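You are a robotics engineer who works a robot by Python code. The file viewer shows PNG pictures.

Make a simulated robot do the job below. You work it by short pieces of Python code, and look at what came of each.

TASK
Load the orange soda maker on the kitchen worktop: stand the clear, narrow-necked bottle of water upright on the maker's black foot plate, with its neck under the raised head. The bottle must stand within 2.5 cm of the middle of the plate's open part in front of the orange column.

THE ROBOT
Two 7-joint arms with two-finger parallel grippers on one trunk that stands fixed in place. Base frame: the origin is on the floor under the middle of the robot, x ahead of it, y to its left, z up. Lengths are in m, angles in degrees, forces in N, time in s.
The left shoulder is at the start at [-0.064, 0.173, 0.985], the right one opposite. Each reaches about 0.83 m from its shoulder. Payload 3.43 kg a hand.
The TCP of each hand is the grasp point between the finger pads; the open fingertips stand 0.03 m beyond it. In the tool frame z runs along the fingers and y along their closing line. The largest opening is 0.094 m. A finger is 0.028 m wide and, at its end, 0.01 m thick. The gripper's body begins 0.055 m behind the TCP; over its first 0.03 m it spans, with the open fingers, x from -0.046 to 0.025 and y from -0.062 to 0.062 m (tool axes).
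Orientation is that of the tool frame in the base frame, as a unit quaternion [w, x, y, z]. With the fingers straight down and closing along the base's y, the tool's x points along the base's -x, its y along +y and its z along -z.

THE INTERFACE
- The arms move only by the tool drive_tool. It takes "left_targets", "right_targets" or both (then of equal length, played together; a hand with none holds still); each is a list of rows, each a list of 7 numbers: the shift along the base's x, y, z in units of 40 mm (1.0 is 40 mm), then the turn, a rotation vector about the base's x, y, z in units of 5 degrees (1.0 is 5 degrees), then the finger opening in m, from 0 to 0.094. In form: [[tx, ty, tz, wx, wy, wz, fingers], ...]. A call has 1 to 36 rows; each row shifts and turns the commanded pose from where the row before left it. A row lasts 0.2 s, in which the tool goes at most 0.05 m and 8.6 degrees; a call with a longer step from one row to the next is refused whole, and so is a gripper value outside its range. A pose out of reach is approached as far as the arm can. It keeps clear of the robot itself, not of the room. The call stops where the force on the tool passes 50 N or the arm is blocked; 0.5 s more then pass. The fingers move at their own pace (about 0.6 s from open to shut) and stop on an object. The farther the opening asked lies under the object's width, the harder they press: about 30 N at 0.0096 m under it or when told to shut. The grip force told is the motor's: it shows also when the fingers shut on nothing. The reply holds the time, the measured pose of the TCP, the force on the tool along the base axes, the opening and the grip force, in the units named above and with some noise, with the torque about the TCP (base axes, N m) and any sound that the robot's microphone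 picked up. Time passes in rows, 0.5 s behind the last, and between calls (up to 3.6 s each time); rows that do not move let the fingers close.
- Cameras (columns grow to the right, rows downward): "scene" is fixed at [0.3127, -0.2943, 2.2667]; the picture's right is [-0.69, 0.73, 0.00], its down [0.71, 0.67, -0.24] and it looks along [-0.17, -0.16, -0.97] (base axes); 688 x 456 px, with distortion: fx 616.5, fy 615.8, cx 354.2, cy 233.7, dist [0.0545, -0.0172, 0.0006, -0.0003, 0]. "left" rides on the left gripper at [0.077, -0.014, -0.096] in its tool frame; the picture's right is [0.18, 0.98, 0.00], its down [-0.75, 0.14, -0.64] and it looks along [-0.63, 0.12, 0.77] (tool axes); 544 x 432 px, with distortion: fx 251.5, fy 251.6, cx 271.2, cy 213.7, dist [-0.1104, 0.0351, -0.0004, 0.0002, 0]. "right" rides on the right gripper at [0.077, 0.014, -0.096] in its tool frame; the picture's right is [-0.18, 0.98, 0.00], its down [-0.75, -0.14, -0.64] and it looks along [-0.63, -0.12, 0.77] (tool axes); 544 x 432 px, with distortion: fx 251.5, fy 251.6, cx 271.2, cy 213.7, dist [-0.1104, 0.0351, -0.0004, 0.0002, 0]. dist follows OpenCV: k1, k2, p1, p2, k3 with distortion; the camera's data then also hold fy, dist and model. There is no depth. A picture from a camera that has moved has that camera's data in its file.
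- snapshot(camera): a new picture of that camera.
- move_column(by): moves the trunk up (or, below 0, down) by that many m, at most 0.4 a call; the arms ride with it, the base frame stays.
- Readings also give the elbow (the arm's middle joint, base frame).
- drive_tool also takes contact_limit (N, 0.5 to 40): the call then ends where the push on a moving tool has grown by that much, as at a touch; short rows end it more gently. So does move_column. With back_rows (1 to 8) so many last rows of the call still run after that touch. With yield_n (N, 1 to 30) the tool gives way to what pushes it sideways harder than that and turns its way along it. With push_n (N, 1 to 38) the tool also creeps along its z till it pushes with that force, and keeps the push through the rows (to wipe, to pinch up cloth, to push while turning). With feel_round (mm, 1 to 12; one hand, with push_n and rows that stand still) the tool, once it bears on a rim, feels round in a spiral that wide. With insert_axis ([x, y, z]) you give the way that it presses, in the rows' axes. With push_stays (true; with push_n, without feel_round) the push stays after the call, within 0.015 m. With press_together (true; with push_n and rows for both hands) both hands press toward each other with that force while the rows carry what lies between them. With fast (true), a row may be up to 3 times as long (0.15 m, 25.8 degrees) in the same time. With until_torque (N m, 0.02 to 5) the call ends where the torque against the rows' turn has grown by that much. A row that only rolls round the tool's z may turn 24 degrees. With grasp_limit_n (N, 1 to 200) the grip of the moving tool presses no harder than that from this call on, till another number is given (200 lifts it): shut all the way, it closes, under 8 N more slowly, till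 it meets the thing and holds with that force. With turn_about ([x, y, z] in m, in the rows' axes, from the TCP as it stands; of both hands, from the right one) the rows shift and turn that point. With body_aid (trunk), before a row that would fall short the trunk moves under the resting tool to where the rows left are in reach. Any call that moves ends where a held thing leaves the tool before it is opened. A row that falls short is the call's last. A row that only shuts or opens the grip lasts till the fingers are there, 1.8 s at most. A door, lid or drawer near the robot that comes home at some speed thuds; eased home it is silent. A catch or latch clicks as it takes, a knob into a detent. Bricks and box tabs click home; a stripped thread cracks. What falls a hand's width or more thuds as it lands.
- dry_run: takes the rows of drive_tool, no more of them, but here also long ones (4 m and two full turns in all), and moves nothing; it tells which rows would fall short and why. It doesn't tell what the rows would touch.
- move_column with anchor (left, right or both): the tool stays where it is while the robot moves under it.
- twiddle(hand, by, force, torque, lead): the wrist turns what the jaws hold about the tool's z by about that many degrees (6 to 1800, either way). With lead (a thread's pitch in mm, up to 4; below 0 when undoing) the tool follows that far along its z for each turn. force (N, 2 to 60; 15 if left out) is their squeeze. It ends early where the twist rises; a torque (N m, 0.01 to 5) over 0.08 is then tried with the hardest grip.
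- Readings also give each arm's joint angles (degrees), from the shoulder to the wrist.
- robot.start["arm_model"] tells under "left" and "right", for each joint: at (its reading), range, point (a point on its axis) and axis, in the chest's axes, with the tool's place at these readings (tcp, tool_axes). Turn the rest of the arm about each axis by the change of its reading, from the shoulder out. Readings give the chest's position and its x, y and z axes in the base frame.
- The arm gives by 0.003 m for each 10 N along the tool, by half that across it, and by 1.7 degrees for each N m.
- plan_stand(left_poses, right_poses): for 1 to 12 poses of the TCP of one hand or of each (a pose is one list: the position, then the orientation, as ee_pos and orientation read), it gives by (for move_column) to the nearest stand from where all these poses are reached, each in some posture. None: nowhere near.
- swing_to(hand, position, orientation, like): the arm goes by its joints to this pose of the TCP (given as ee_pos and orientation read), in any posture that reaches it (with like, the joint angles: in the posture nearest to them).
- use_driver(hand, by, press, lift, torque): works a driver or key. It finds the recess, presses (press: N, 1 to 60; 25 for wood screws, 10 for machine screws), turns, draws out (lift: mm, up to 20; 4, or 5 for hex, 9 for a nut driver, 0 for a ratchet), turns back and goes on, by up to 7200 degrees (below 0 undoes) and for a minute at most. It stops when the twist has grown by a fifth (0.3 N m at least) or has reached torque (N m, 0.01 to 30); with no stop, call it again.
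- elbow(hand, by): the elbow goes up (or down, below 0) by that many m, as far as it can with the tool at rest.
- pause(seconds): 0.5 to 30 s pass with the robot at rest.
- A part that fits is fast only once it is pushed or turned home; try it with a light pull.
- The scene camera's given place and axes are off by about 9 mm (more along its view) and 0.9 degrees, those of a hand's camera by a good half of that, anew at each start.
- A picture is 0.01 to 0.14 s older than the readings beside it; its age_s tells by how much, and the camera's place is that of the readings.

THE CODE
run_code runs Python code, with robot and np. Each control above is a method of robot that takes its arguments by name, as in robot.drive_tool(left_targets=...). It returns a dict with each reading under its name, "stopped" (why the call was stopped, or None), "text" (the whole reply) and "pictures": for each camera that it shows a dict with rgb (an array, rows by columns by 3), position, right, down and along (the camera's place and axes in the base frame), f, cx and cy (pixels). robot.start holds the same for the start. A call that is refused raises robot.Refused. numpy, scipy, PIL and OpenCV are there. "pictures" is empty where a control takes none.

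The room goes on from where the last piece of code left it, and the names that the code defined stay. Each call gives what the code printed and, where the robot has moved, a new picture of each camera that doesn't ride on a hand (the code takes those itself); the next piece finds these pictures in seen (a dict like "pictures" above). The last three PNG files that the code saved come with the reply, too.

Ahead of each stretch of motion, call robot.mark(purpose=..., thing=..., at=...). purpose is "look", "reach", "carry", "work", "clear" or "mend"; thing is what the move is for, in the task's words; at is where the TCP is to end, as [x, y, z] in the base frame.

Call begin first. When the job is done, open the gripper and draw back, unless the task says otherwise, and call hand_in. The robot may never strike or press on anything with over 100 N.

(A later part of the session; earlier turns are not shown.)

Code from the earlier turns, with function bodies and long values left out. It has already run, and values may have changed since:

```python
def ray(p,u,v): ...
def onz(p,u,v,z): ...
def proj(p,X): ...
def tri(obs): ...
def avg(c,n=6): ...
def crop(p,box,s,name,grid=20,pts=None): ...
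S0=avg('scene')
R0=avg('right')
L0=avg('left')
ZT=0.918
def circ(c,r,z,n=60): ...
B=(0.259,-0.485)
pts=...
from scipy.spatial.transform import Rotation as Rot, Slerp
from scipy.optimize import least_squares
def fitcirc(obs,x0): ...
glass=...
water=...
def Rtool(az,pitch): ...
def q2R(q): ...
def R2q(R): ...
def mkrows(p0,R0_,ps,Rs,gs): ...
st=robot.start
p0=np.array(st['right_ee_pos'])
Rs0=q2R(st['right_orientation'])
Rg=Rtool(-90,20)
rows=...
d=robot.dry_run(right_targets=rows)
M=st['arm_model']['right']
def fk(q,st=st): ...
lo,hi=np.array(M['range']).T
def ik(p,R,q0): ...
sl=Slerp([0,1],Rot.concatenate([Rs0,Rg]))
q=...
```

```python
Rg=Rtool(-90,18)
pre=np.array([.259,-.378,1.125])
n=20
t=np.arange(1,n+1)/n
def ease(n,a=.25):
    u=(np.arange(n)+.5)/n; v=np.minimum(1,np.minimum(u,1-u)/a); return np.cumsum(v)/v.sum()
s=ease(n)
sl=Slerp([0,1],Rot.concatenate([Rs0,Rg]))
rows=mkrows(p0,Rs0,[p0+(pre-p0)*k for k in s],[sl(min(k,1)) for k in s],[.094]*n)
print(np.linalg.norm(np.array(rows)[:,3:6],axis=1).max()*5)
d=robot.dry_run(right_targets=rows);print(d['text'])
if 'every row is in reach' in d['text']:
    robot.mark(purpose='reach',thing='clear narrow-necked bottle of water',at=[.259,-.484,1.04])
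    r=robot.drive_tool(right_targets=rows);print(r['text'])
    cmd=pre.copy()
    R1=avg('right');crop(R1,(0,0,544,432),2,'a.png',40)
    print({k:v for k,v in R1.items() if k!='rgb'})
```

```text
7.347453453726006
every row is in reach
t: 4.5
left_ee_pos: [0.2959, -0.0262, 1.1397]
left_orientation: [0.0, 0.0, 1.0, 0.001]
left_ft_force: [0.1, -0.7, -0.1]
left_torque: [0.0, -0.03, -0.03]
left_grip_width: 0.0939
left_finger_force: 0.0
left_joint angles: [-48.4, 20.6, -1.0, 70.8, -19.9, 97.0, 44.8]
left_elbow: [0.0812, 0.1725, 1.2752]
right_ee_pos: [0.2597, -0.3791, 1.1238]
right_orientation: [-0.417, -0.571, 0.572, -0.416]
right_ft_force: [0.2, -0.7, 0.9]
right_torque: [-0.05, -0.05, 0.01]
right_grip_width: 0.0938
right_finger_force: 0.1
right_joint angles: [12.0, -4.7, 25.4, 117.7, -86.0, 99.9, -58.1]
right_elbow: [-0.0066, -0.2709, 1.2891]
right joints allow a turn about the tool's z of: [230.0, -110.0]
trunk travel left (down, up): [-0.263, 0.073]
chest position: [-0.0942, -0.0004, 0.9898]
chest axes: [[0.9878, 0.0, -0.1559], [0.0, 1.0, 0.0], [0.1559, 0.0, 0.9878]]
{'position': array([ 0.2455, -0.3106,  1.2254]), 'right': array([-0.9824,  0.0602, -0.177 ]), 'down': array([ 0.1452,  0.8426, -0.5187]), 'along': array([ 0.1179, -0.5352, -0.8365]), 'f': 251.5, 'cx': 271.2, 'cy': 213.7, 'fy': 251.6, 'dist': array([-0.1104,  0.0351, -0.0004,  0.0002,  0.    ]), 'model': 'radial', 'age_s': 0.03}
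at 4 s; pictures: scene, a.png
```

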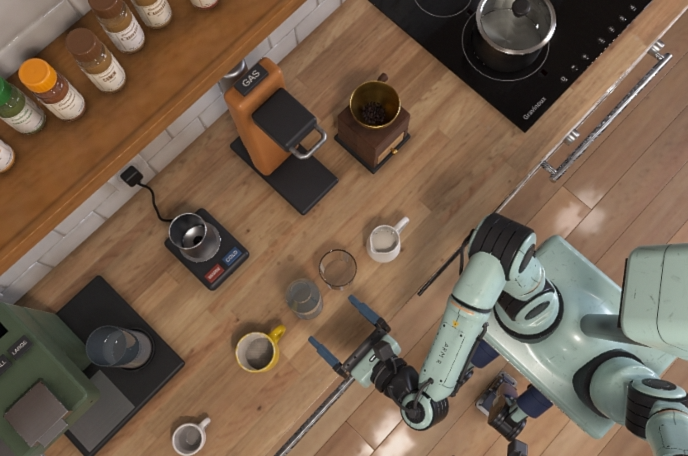

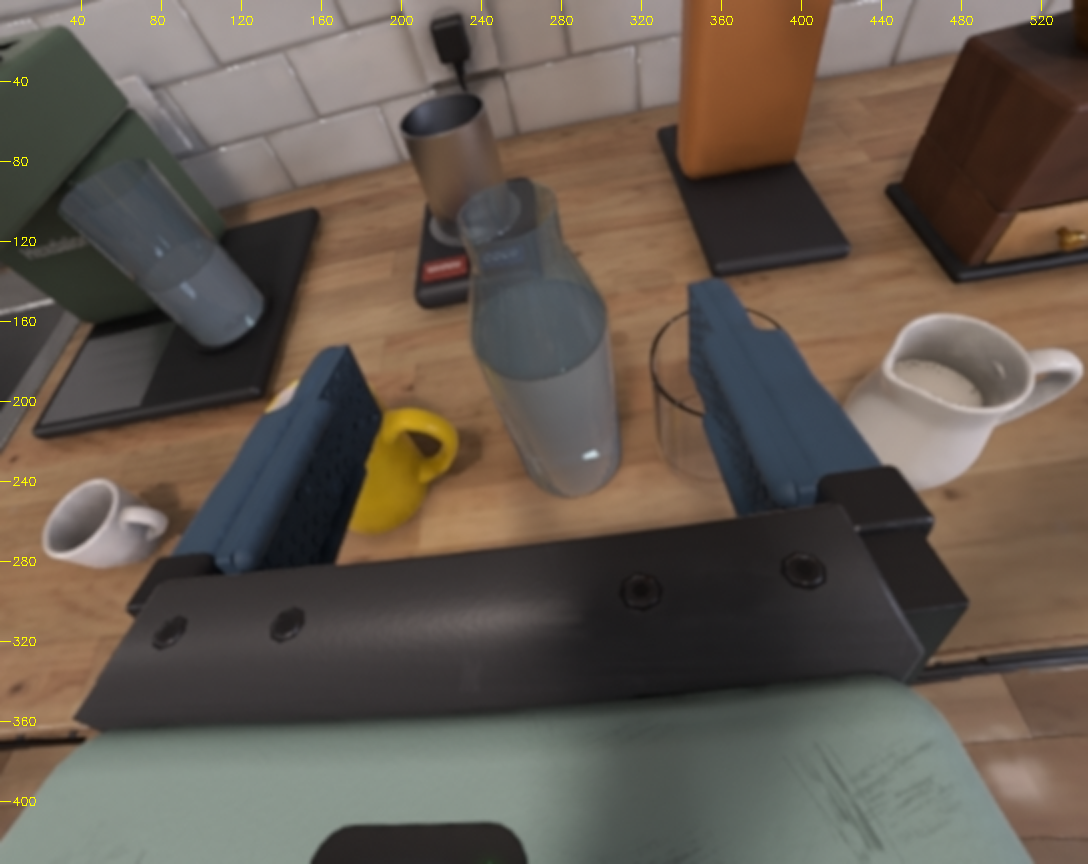

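```python
S1=avg('scene')
B=(0.259,-0.483)
pts=np.vstack([circ(B,.034,ZT+.003),circ(B,.034,1.056),circ(B,.02,1.10),circ(B,.02,1.138),circ((0.1678,-0.4783),.0382,1.0137)])
crop(R1,(200,70,380,260),6,'a.png',10,pts=proj(R1,pts))
pl=np.array([[0.1244,-0.6325,0.926],[0.0096,-0.6301,0.926],[0.1221,-0.8725,0.926],[.1188,-.752,.93],[.0135,-.752,.93]]+[[.067,-.691,z] for z in np.arange(.93,1.2,.02)])
crop(R1,(310,0,544,260),4,'b.png',20,pts=proj(R1,pl))
print(proj(R1,pl))
crop(S1,(270,210,520,440),4,'c.png',20)
```

```text
[[ 362.8476  133.4584]
 [ 431.9114  123.9374]
 [ 334.2056   62.8278]
 [ 349.0682   90.7122]
 [ 403.5664   81.8995]
 [ 386.2321  105.0769]
 [ 388.3378   95.1002]
 [ 390.5823   84.3948]
 [ 392.9861   72.8749]
 [ 395.5774   60.4344]
 [ 398.3965   46.937 ]
 [ 401.5039   32.1988]
 [ 404.9931   15.9588]
 [ 409.0136   -2.175 ]
 [ 413.8131  -22.8246]
 [ 419.8132  -47.0305]
 [ 427.7545  -76.6185]
 [ 438.9802 -114.9432]
 [ 456.0109 -168.4442]]
at 4 s; pictures: a.png, b.png, c.png
```

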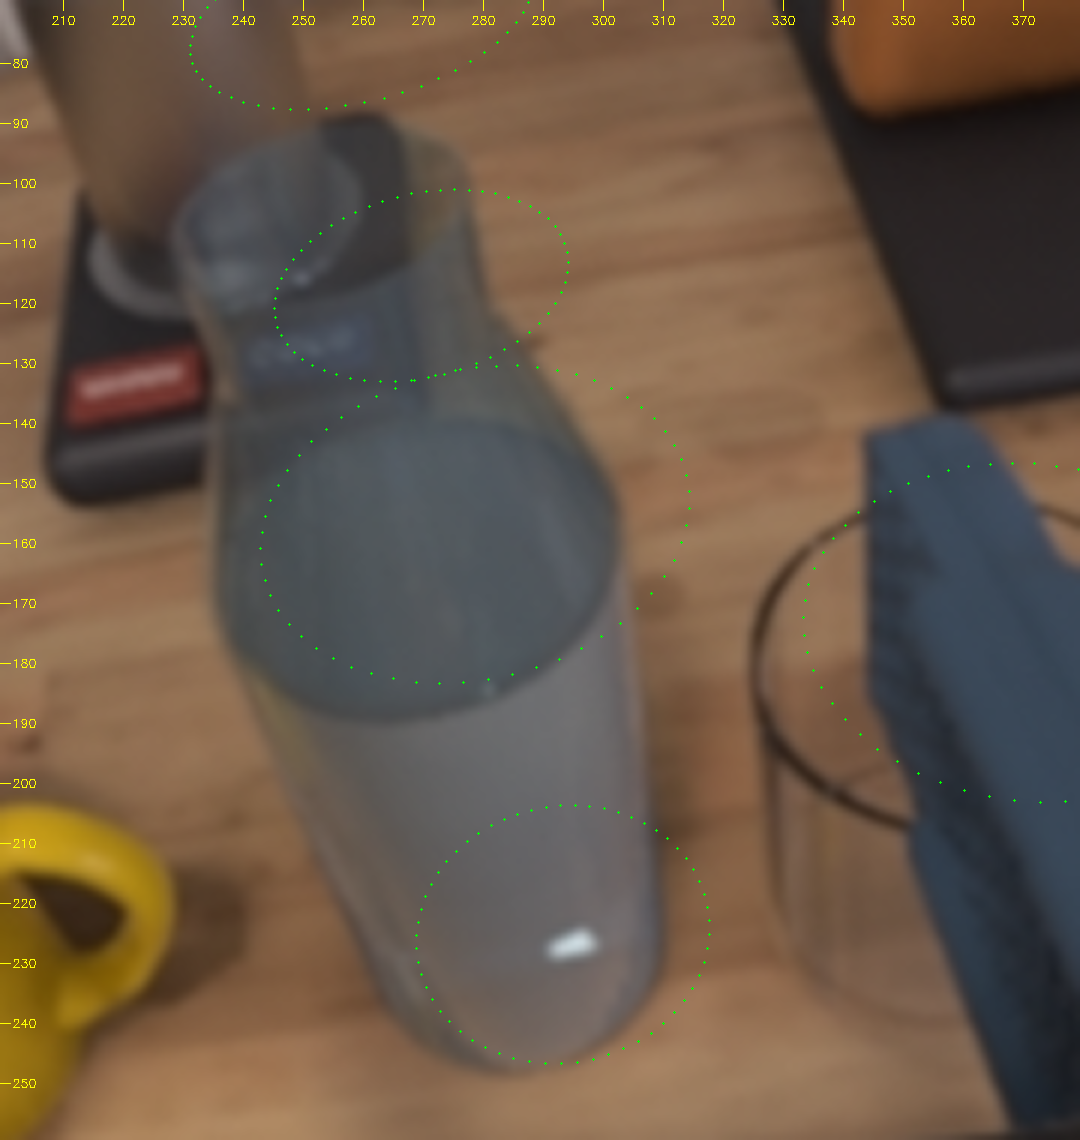

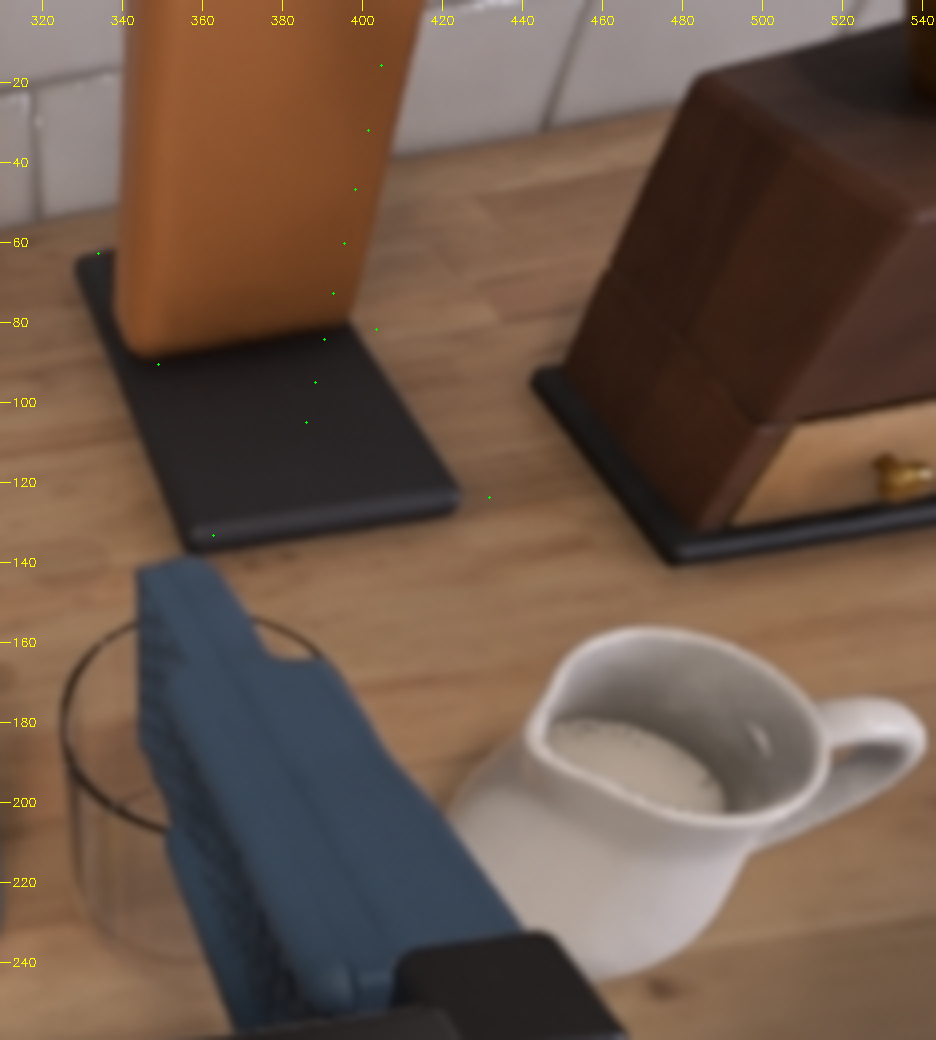

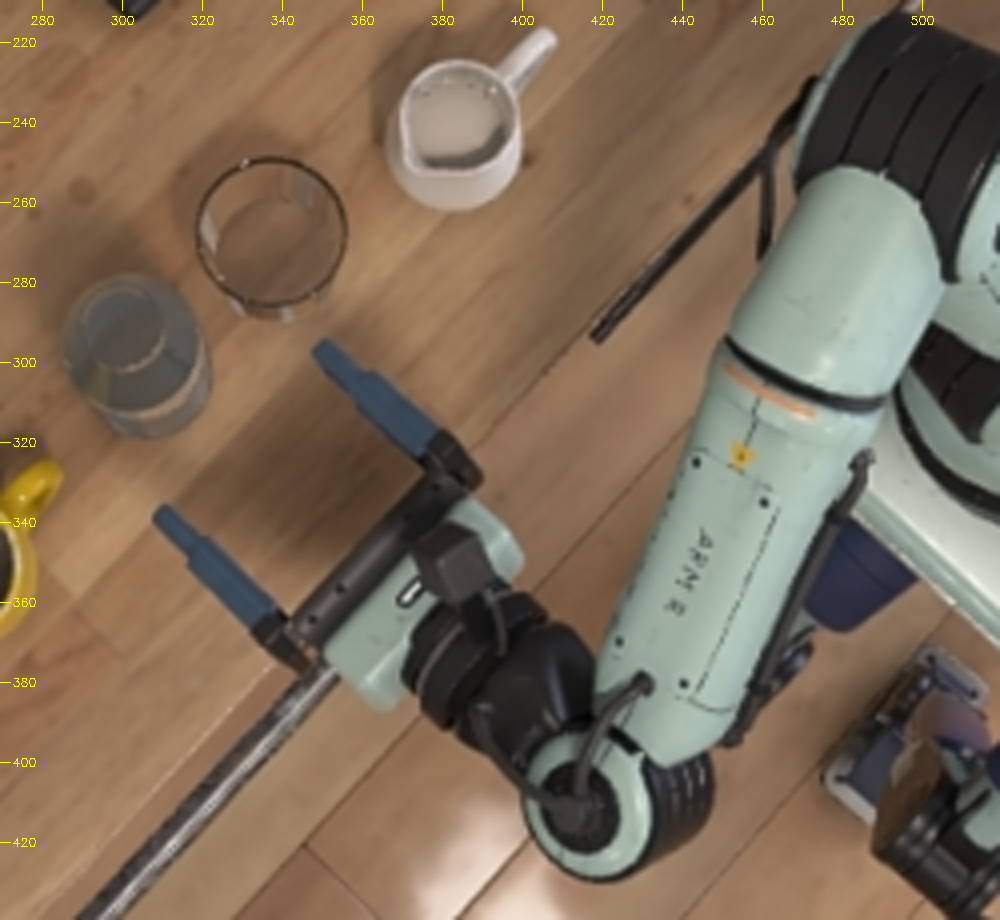

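```python
crop(R1,(130,120,420,300),4,'a.png',10)
crop(S1,(295,280,405,390),9,'b.png',10)
crop(R1,(0,60,300,400),3,'c.png',20)
T1p=np.array(r['right_ee_pos']);T1R=q2R(r['right_orientation'])
tips=np.array([[x,y,.03] for y in (.047,-.047) for x in (.014,-.014)])
print(proj(R1,T1p+T1R.apply(tips)))
print(proj(S1,T1p+T1R.apply([[0,.052,.03],[0,-.052,.03],[.014,.052,.03],[.014,-.052,.03]])))
```

```text
[[352.4081 139.7326]
 [352.016  182.9693]
 [186.5577 168.6103]
 [203.4057 205.9555]]
[[348.7872 298.3534]
 [309.8366 339.2113]
 [347.0507 295.8097]
 [307.6477 337.067 ]]
at 4 s; pictures: a.png, b.png, c.png
```

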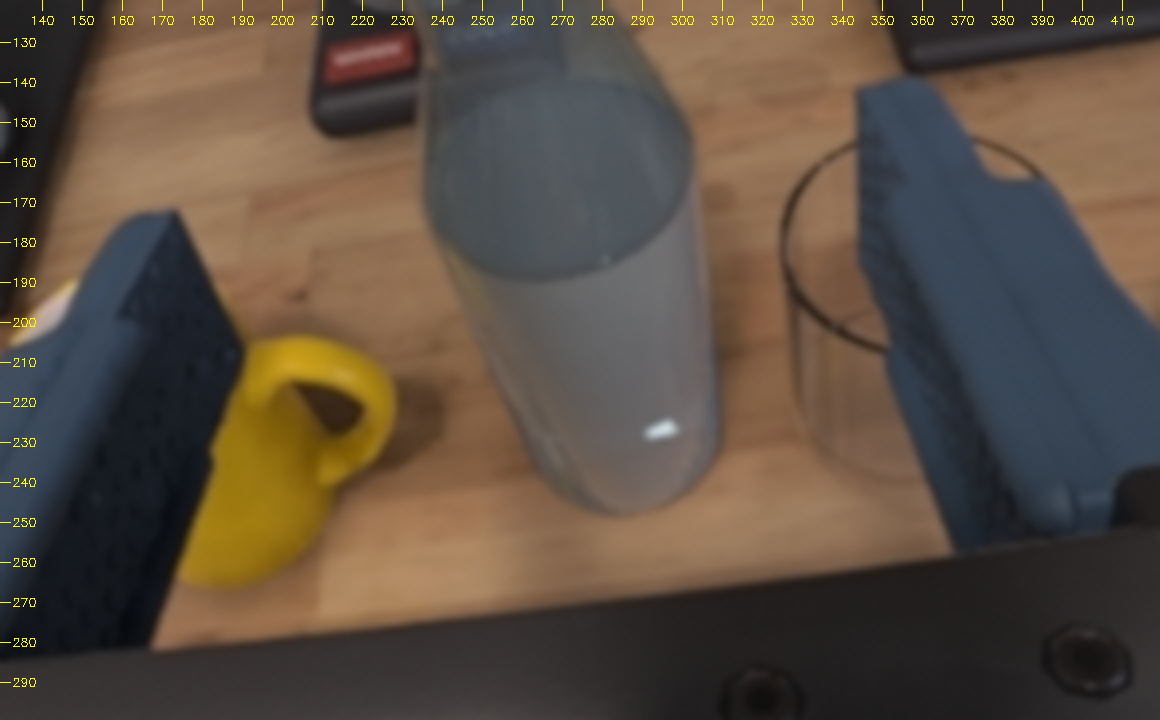

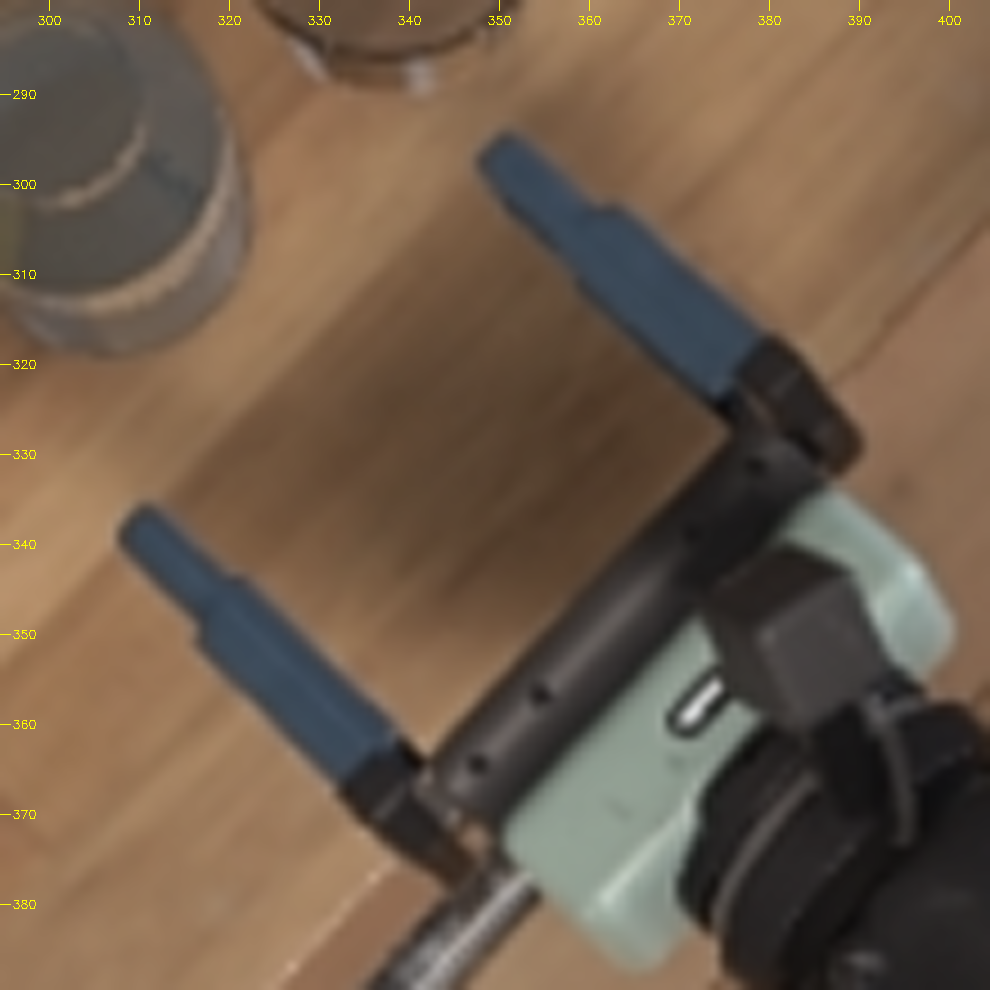

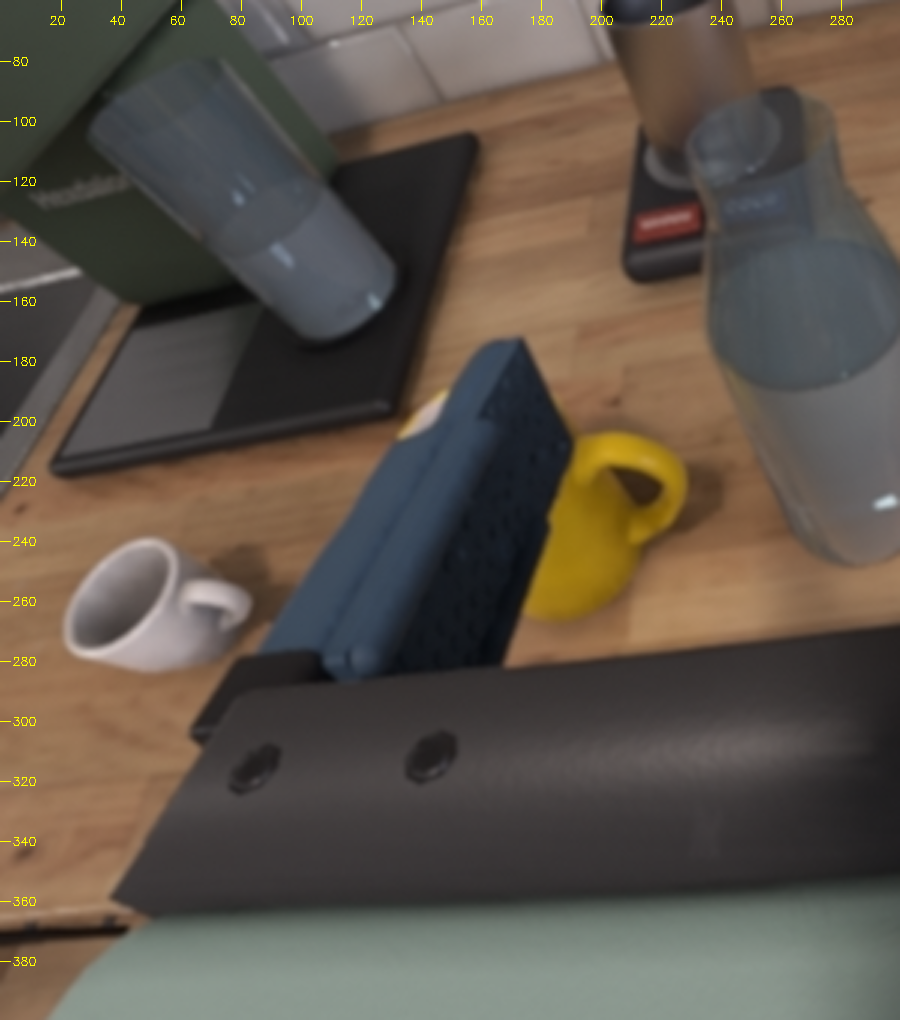

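```python
def corr(p,e):
    A=np.stack([p['right'],p['down'],p['along']],1)
    A2=A@Rot.from_rotvec(np.radians(e[3:6])).as_matrix()
    q=dict(p);q['position']=p['position']+A@(np.array(e[:3])/1000);q['right'],q['down'],q['along']=A2.T;return q
CAM={'S':(S1,0),'R0':(R0,1),'R1':(R1,1)}
known=[('R1',T1p+T1R.apply(t),uv,1.0) for t,uv in zip(tips,[(343.5,142),(344.3,184.5),(173.3,172),(190.5,208)])]
known+=[('S',T1p+T1R.apply(t),uv,.7) for t,uv in [([.014,.047,.03],(347.2,297.5)),([.014,-.047,.03],(311,335))]]
feats={'k1':([('S',237.3,319.5),('R0',129,178),('R1',204,193.3)],True),
'k2':([('S',258.8,407.6),('R0',237.3,206.3)],True),
'k3':([('S',290,257),('R0',52,69)],True),
'k4':([('S',401.5,249.3),('R1',474.5,246.5)],True),
'cold':([('S',231.3,255.7),('R0',30.5,152),('R1',250.3,127.5)],False),
'warm':([('S',213.8,272.8),('R0',56,181),('R1',221.7,133.3)],False),
'b1':([('S',347.7,364.4),('R1',84.5,316)],False),
'b2':([('S',354.6,356.7),('R1',143.5,311.7)],False),
'b4':([('S',378.6,331.4),('R1',402,285.3)],False),
'pFL':([('S',302.8,212),('R1',358,133)],False),
'pFR':([('S',336.3,179.8),('R1',422.8,123.3)],False),
'tray':([('S',182.5,362.5),('R1',129.5,195)],False),
}
circs={'glass':([('R0',u,v) for _,u,v in glass[:9]]+[('S',u,v) for _,u,v in glass[9:]]+[('R1',*q) for q in [(325.2,181),(330,165.5),(342,155.7),(329,194),(340,203),(350,207),(375,154.7),(387,161.7)]],[.168,-.478,1.01,.038]),
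'water':([('R0',u,v) for _,u,v in water[:10]]+[('S',u,v) for _,u,v in water[10:]]+[('R1',*q) for q in [(265,189.5),(282,186.5),(296,175),(302,160),(296,146.5),(275,139),(250,144.5),(237,165),(242,180),(252,187.5)]],[.259,-.483,1.05,.032]),
'mouth':([('R1',*q) for q in [(228,109),(237,97),(250,91),(268,91),(277.5,100),(270,112),(255,118.5),(240,120.5),(231,116)]]+[('R0',*q) for q in [(2,151),(12,156),(28.5,168),(37,182)]]+[('S',*q) for q in [(300,301),(309.5,292),(289,290),(299,280)]],[.259,-.483,1.11,.02]),
'jug':([('R1',*q) for q in [(475,156.5),(500,164),(514,178),(516,192),(508,203),(490,206.5),(470,202.5),(455,160.5)]]+[('S',*q) for q in [(384,224.3),(398.7,239),(384,254.3),(373,228.5),(394.5,228.5)]],[.06,-.44,1.01,.03]),
}
def BA():
    fn=list(feats);cn=list(circs)
    x0=np.r_[np.zeros(12),.918,np.concatenate([tri([(CAM[c][0],u,v) for c,u,v in feats[k][0]])[0] for k in fn]),np.concatenate([circs[k][1] for k in cn])]
    def res(x,det=False):
        C={k:corr(p,x[6*i:6*i+6]) for k,(p,i) in CAM.items()}
        out={'prior':np.r_[x[:6]/[6,6,9,.55,.55,.55],x[6:12]/[3.5,3.5,4,.35,.35,.35]]}
        out['known']=np.concatenate([(proj(C[c],X)[0]-uv)/s for c,X,uv,s in known])
        for i,k in enumerate(fn):
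            X=x[13+3*i:16+3*i];o=[(proj(C[c],X)[0]-(u,v))/(.5 if c=='S' else 1) for c,u,v in feats[k][0]]
            if feats[k][1]:o.append([(X[2]-x[12])/.0003])
            out[k]=np.concatenate(o)
            if det:print(k,X,out[k].round(1))
        b=13+3*len(fn)
        for i,k in enumerate(cn):
            X=x[b+4*i:b+4*i+4]
            out[k]=np.array([(np.linalg.norm(onz(C[c],u,v,X[2])[:2]-X[:2])-X[3])/.0012 for c,u,v in circs[k][0]])
            if det:print(k,X,out[k].round(1))
        if det:print('known',out['known'].round(1));print(x[:13])
        return np.concatenate(list(out.values()))
    s=least_squares(res,x0,x_scale='jac',loss='soft_l1');res(s.x,True);return s.x
X=BA();eS,eR=X[:6],X[6:12]
```

```text
k1 [ 0.3941 -0.571   0.9116] [ 0.   0.1  0.6 -0.2  0.1 -1.  -0. ]
k2 [ 0.488  -0.4042  0.9116] [ 0.2 -0.  -0.1  0.5 -0. ]
k3 [ 0.2175 -0.5883  0.9116] [-0.2 -0.   0.1 -0.2  0. ]
k4 [ 0.0308 -0.4219  0.9116] [-0.  -0.2 -0.1  0.2  0. ]
cold [ 0.3063 -0.6747  0.9446] [ 0.1 -0.2  0.8 -0.2 -0.1 -1. ]
warm [ 0.3588 -0.6743  0.9432] [-0.1  0.3  0.1 -0.6  0.  -0.6]
b1 [ 0.2986 -0.3257  1.165 ] [-0.1 -0.2 -0.   0.1]
b2 [ 0.2809 -0.326   1.1651] [ 0.   0.1  0.  -0. ]
b4 [ 0.2203 -0.3262  1.1663] [-0.2 -0.   0.   0. ]
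pFL [ 0.126  -0.6393  0.9225] [-0.3  0.2  0.6  0. ]
pFR [ 0.019  -0.6381  0.9247] [-0.  0.  0.  0.]
tray [ 0.5359 -0.5865  0.9191] [ 0.   0.   0.1 -0.1]
glass [ 0.1706 -0.482   1.0017  0.039 ] [ 0.2  0.5 -0.7 -0.4 -0.1  0.6  0.5  0.2 -0.1  0.  -0.2 -0.3 -0.3 -0.4
 -0.3  0.5  0.7  0.1 -0.3  0.5 -0.4]
water [ 0.2637 -0.4845  1.045   0.0324] [ 0.7  0.3 -0.1 -0.2  0.2  0.3 -0.1 -0.4 -1.3 -0.7  0.4 -0.8  0.3  0.1
  0.1  0.7 -0.4 -0.4 -0.1  0.4  2.6  0.  -0.7  0.1]
mouth [ 0.265  -0.4866  1.109   0.0192] [ 0.3  0.2  0.4  0.3  0.5 -0.2 -0.9  0.3 -0.  -2.7 -7.2 -6.8  3.6 -0.2
  0.3  0.1  1.5]
jug [ 0.0613 -0.4536  1.0114  0.0316] [-0.4  0.6  0.1 -0.3  0.3 -0.2  0.  -1.   0.2 -0.8  0.7  0.5  0.1]
known [-0.1 -1.8 -0.7  0.   0.8 -3.6  1.7 -1.5 -0.3 -0.2 -0.3 -1. ]
[-2.6506 -0.8402  3.7943 -0.0871 -0.1198 -0.7973  6.3766 -1.1768  3.3815
 -0.0859 -0.0197 -0.5851  0.9116]
at 4 s; pictures: none, as the robot has not moved
```

```python
from scipy.interpolate import CubicSpline
def bez(Pc,s):
    from math import comb
    Pc=np.array(Pc,float);n=len(Pc)-1;u=np.linspace(0,1,400)
    c=sum(comb(n,i)*((1-u)**(n-i)*u**i)[:,None]*Pc[i] for i in range(n+1))
    L=np.r_[0,np.cumsum(np.linalg.norm(np.diff(c,axis=0),axis=1))];L/=L[-1]
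    return np.stack([np.interp(s,L,c[:,k]) for k in range(3)],1)
G=np.array([.2638,-.4845,1.028])
n=12
ps=bez([cmd,[.2638,-.42,1.06],G],ease(n,.35))
rows=mkrows(cmd,Rg,ps,[Rg]*n,[.088]*n)
robot.mark(purpose='reach',thing='clear narrow-necked bottle of water',at=G.tolist())
r=robot.drive_tool(right_targets=rows);print(r['text']);cmd=G.copy()
R2=corr(avg('right'),eR)
B=(.264,-.485)
pts=np.vstack([circ(B,.034,.914),circ(B,.0324,1.045),circ(B,.0195,1.109)])
crop(R2,(0,0,544,432),2,'a.png',40,pts=proj(R2,pts))
crop(avg('scene'),(225,210,420,385),5,'b.png',20)
```

```text
t: 7.3
left_ee_pos: [0.2959, -0.0262, 1.1397]
left_orientation: [0.0, 0.0, 1.0, 0.001]
left_ft_force: [0.8, -0.1, 0.0]
left_torque: [-0.01, 0.02, -0.01]
left_grip_width: 0.0939
left_finger_force: 0.1
left_joint angles: [-48.3, 20.6, -1.0, 70.8, -19.9, 97.0, 44.8]
left_elbow: [0.0812, 0.1725, 1.2752]
right_ee_pos: [0.2634, -0.4829, 1.0282]
right_orientation: [-0.417, -0.57, 0.573, -0.416]
right_ft_force: [-0.2, 0.3, -0.5]
right_torque: [0.01, 0.03, -0.02]
right_grip_width: 0.0881
right_finger_force: 0.1
right_joint angles: [22.6, 1.5, 12.9, 122.1, -99.1, 81.2, -47.1]
right_elbow: [0.0229, -0.2916, 1.2745]
right joints allow a turn about the tool's z of: [210.0, -120.0]
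trunk travel left (down, up): [-0.263, 0.073]
chest position: [-0.0942, -0.0004, 0.9898]
chest axes: [[0.9878, 0.0, -0.1558], [0.0, 1.0, 0.0], [0.1558, 0.0, 0.9878]]
at 7 s; pictures: scene, a.png, b.png
```

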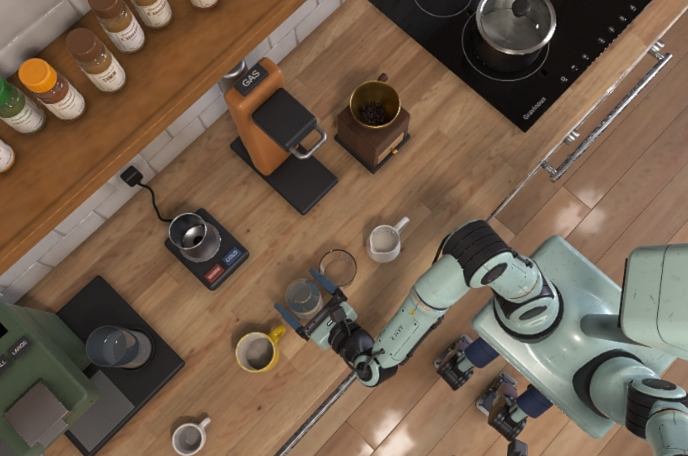

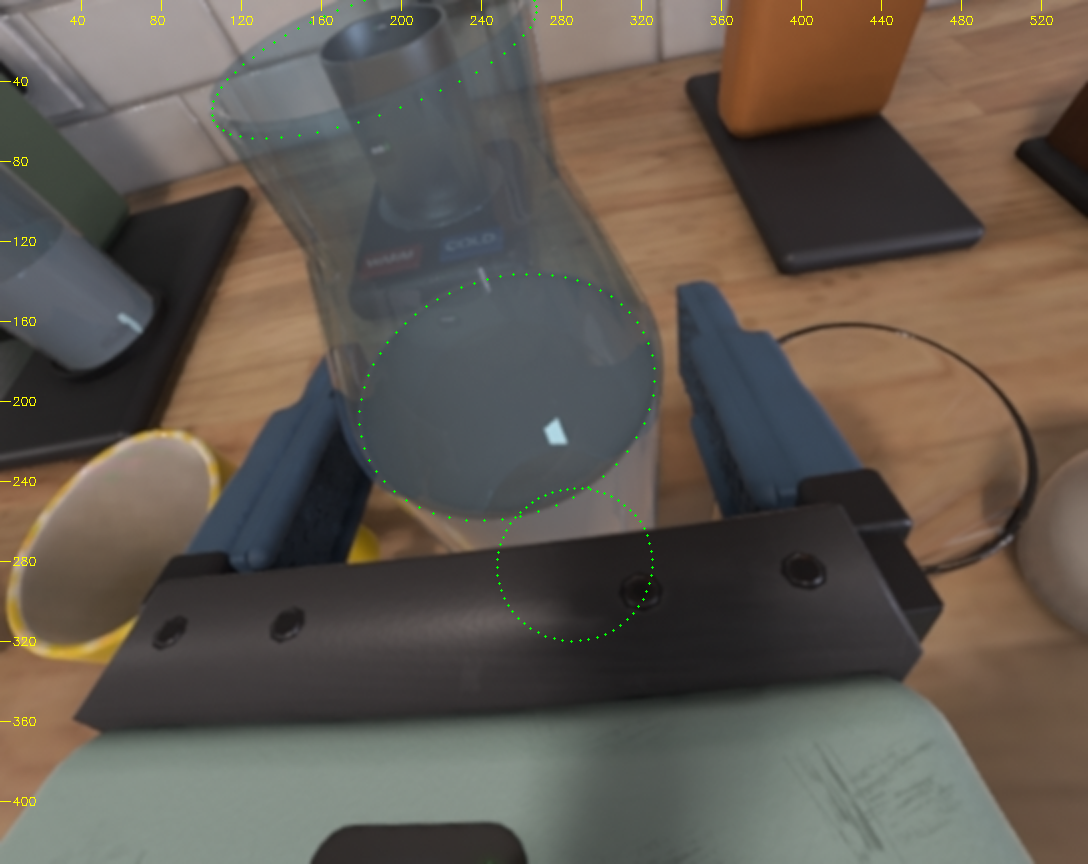

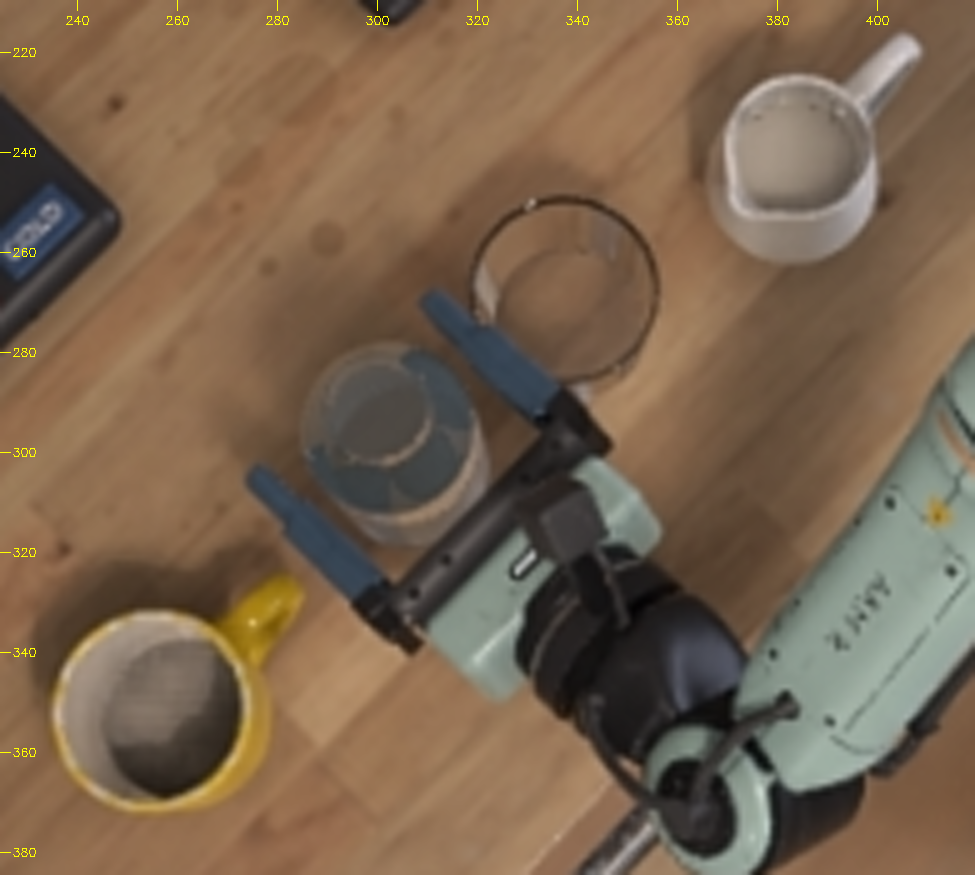

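```python
R2raw=avg('right')
r=robot.drive_tool(right_targets=[[0,0,0,0,0,0,0.0]],grasp_limit_n=28);print(r['text'])
crop(R2raw,(330,10,510,150),6,'a.png',10)
R3=corr(avg('right'),eR);crop(R3,(0,0,544,432),2,'b.png',40,pts=proj(R3,pts))
Sc=corr(S1,eS);R1c=corr(R1,eR)
for n_,p_,uv in [('S col',Sc,(285,160.5)),('S col',Sc,(272,172.5)),('R1 col',R1c,(370,85)),('R2 col',R2,(405,62.5)),('R2 FL',R2,(393.5,130.5)),('R2 FR',R2,(489,115.5))]:
    print(n_,onz(p_,*uv,.924))
print(tri([(Sc,302.8,212),(R1c,358,133),(R2,393.5,130.5)]),tri([(Sc,336.3,179.8),(R1c,422.8,123.3),(R2,489,115.5)]))
for z in np.arange(1.18,1.30,0.02):
    print(round(z,3),'head',onz(Sc,250.5,115,z)[:2],onz(Sc,280.5,86.5,z)[:2],onz(Sc,286,146,z)[:2],onz(Sc,315,118,z)[:2],'handle',onz(Sc,315.5,146,z)[:2])
```

```text
t: 8.3
left_ee_pos: [0.2959, -0.0262, 1.1397]
left_orientation: [0.0, 0.0, 1.0, 0.001]
left_ft_force: [-0.3, -0.4, 0.4]
left_mean force: [0.22, -0.16, -0.37]
left_torque: [0.01, 0.0, 0.0]
left_grip_width: 0.0939
left_finger_force: 0.0
left_joint angles: [-48.4, 20.6, -1.0, 70.8, -19.9, 97.0, 44.8]
left_elbow: [0.0812, 0.1725, 1.2752]
right_ee_pos: [0.2636, -0.4834, 1.0282]
right_orientation: [0.416, 0.572, -0.572, 0.415]
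right_ft_force: [1.5, 0.1, 0.5]
right_mean force: [0.44, -0.15, 0.09]
right_torque: [0.01, 0.0, 0.07]
right_grip_width: 0.0727
right_finger_force: 30.2
right_joint angles: [22.6, 1.5, 12.9, 122.0, -99.1, 81.2, -47.2]
right_elbow: [0.0229, -0.2916, 1.2745]
right joints allow a turn about the tool's z of: [210.0, -120.0]
trunk travel left (down, up): [-0.263, 0.073]
chest position: [-0.0942, -0.0004, 0.9898]
chest axes: [[0.9878, 0.0, -0.1559], [0.0, 1.0, 0.0], [0.1559, 0.0, 0.9878]]
S col [ 0.0679 -0.7552  0.924 ]
S col [ 0.1089 -0.7557  0.924 ]
R1 col [ 0.0707 -0.7684  0.924 ]
R2 col [ 0.0647 -0.7731  0.924 ]
R2 FL [ 0.127  -0.6365  0.924 ]
R2 FR [ 0.0168 -0.6393  0.924 ]
(array([ 0.126 , -0.6393,  0.9221]), [0.0004922214715038311, 0.0008873482576480337, 0.0005272440045961368]) (array([ 0.0191, -0.6376,  0.9255]), [0.00024277346901913663, 0.0004016593152982803, 0.00047881876773327484])
1.18 head [ 0.0966 -0.7792] [ 0.0161 -0.7807] [ 0.0934 -0.6869] [ 0.0158 -0.6879] handle [ 0.055  -0.6475]
1.2 head [ 0.1006 -0.7703] [ 0.0216 -0.7717] [ 0.0975 -0.6797] [ 0.0213 -0.6807] handle [ 0.0597 -0.641 ]
1.22 head [ 0.1046 -0.7614] [ 0.0271 -0.7628] [ 0.1015 -0.6725] [ 0.0268 -0.6735] handle [ 0.0645 -0.6345]
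1.24 head [ 0.1086 -0.7525] [ 0.0326 -0.7539] [ 0.1056 -0.6653] [ 0.0323 -0.6663] handle [ 0.0693 -0.6281]
1.26 head [ 0.1126 -0.7436] [ 0.038 -0.745] [ 0.1097 -0.6581] [ 0.0378 -0.6591] handle [ 0.074  -0.6216]
1.28 head [ 0.1166 -0.7347] [ 0.0435 -0.736 ] [ 0.1137 -0.6509] [ 0.0433 -0.6518] handle [ 0.0788 -0.6151]
1.3 head [ 0.1206 -0.7258] [ 0.049  -0.7271] [ 0.1178 -0.6437] [ 0.0488 -0.6446] handle [ 0.0836 -0.6087]
at 8 s; pictures: scene, a.png, b.png
```

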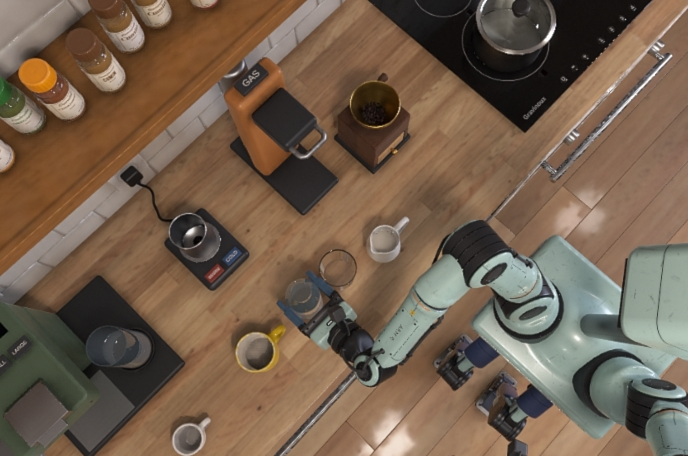

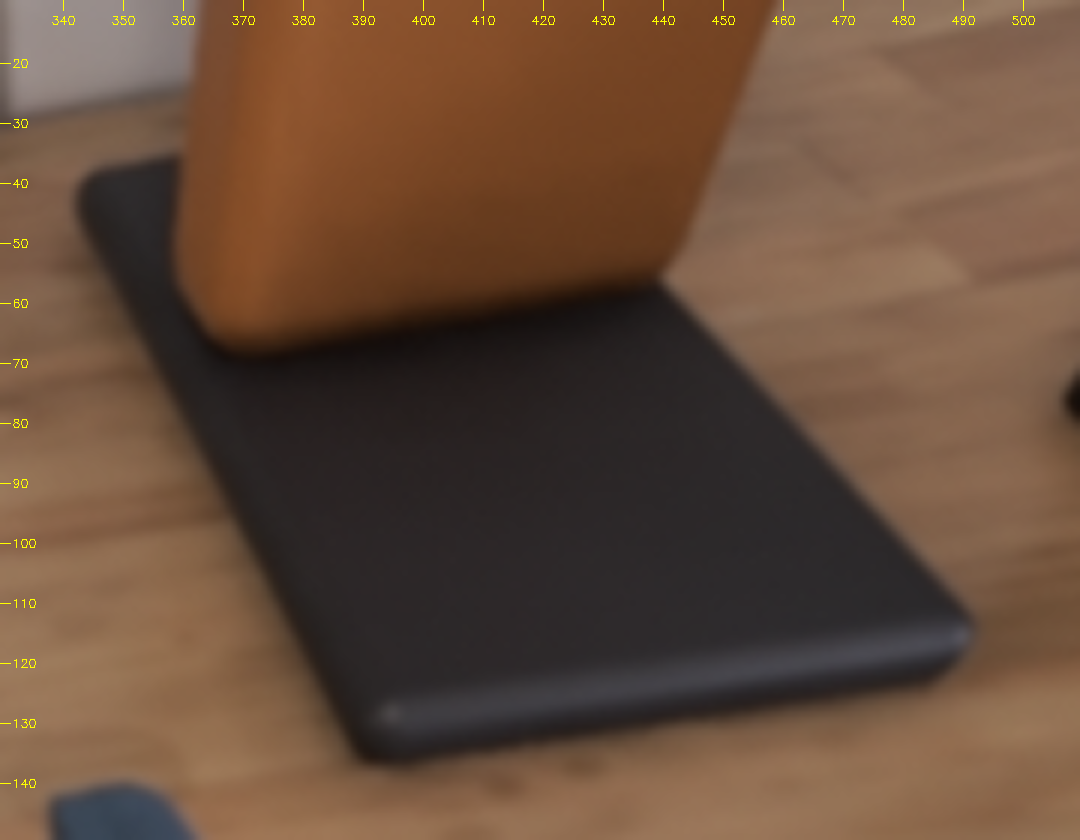

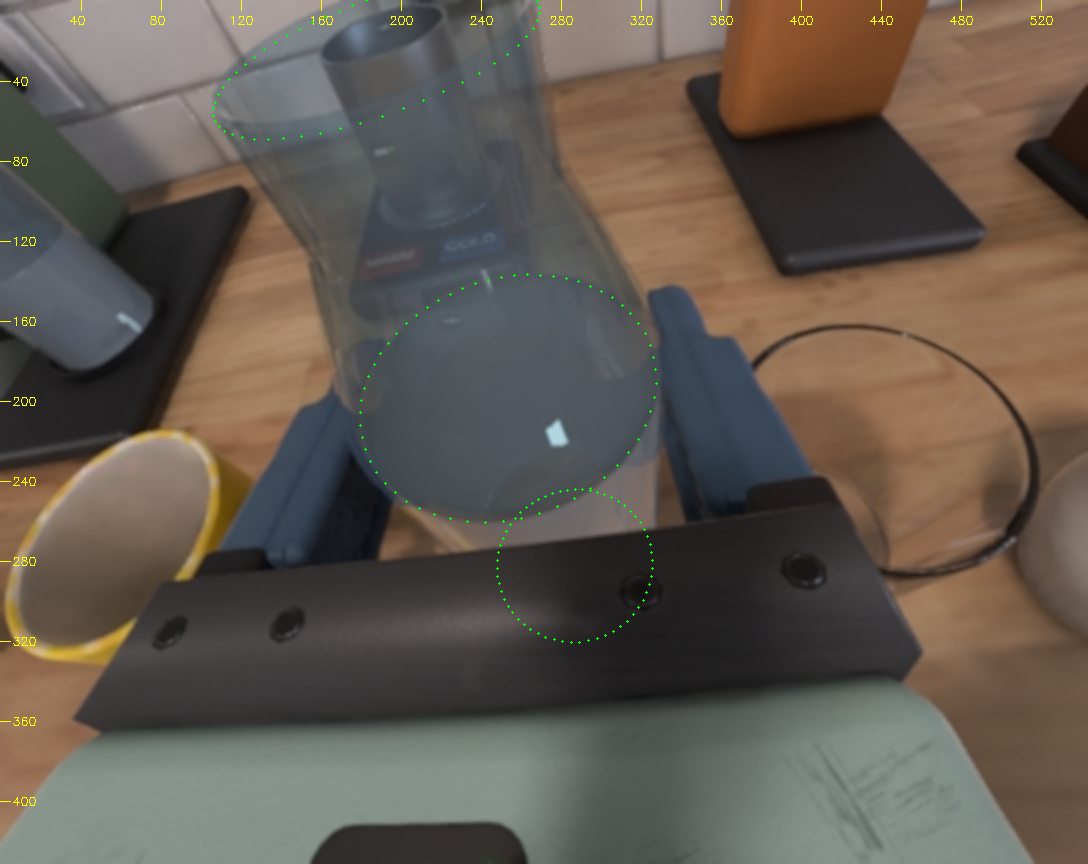

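```python
E=np.array([.085,-.645,1.054])
n=20
ps=bez([cmd,[.2638,-.4845,1.115],[.275,-.635,1.075],[.125,-.575,1.06],E],ease(n,.3))
print(ps);print('glass gap',(np.linalg.norm(ps[:,:2]-[.1706,-.482],axis=1)-.076).min())
rows=mkrows(cmd,Rg,ps,[Rg]*n,[0.0]*n)
d=robot.dry_run(right_targets=rows);print(d['text'])
if 'every row is in reach' in d['text'] and (np.linalg.norm(ps[:,:2]-[.1706,-.482],axis=1)-.076).min()>.014:
    robot.mark(purpose='carry',thing='clear narrow-necked bottle of water',at=[.072,-.695,1.041])
    r=robot.drive_tool(right_targets=rows);print(r['text']);cmd=E.copy()
    R4raw=avg('right');R4=corr(R4raw,eR)
    dp=np.array(r['right_ee_pos'])-[.2636,-.4834,1.0282]
    rect=np.array([[x,y,.925] for x in (.014,.131) for y in np.linspace(-.635,-.752,12)]+[[x,y,.925] for y in (-.635,-.752) for x in np.linspace(.014,.131,12)])
    crop(R4,(0,0,544,432),2,'a.png',40,pts=proj(R4,np.vstack([pts+dp,rect])))
    crop(avg('scene'),(210,50,450,320),4,'b.png',20)
```

```text
[[ 0.2638 -0.4845  1.0297]
 [ 0.2638 -0.4849  1.0349]
 [ 0.2639 -0.4865  1.0434]
 [ 0.2639 -0.4913  1.0545]
 [ 0.2631 -0.5015  1.0661]
 [ 0.2599 -0.5178  1.0751]
 [ 0.2528 -0.5368  1.0795]
 [ 0.2419 -0.5543  1.0799]
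 [ 0.2276 -0.5692  1.078 ]
 [ 0.2109 -0.5811  1.0749]
 [ 0.1927 -0.5903  1.0713]
 [ 0.1737 -0.5977  1.0677]
 [ 0.1542 -0.6042  1.0643]
 [ 0.1348 -0.6107  1.0611]
 [ 0.1173 -0.6177  1.0585]
 [ 0.1039 -0.6253  1.0566]
 [ 0.0945 -0.6328  1.0553]
 [ 0.0888 -0.6392  1.0546]
 [ 0.0859 -0.6435  1.0541]
 [ 0.085  -0.645   1.054 ]]
glass gap 0.017235743120711397
every row is in reach
t: 12.7
left_ee_pos: [0.2959, -0.0266, 1.1397]
left_orientation: [0.0, 0.0, 1.0, 0.001]
left_ft_force: [-0.4, 0.0, 0.3]
left_torque: [0.01, -0.01, -0.02]
left_grip_width: 0.0939
left_finger_force: 0.1
left_joint angles: [-48.3, 20.6, -1.0, 70.8, -19.9, 96.9, 44.8]
left_elbow: [0.0812, 0.1725, 1.2752]
right_ee_pos: [0.085, -0.6441, 1.0528]
right_orientation: [-0.416, -0.572, 0.572, -0.415]
right_ft_force: [-0.3, -0.1, -5.8]
right_torque: [0.02, 0.01, 0.02]
right_grip_width: 0.0727
right_finger_force: 29.3
right_joint angles: [41.3, -15.1, -14.0, 127.3, -126.4, 41.4, -42.8]
right_elbow: [-0.0576, -0.2605, 1.2963]
right joints allow a turn about the tool's z of: [290.0, -140.0]
trunk travel left (down, up): [-0.263, 0.073]
chest position: [-0.0941, -0.0008, 0.9901]
chest axes: [[0.9878, 0.0001, -0.1558], [0.0, 1.0, 0.0004], [0.1558, -0.0004, 0.9878]]
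at 13 s; pictures: scene, a.png, b.png
```

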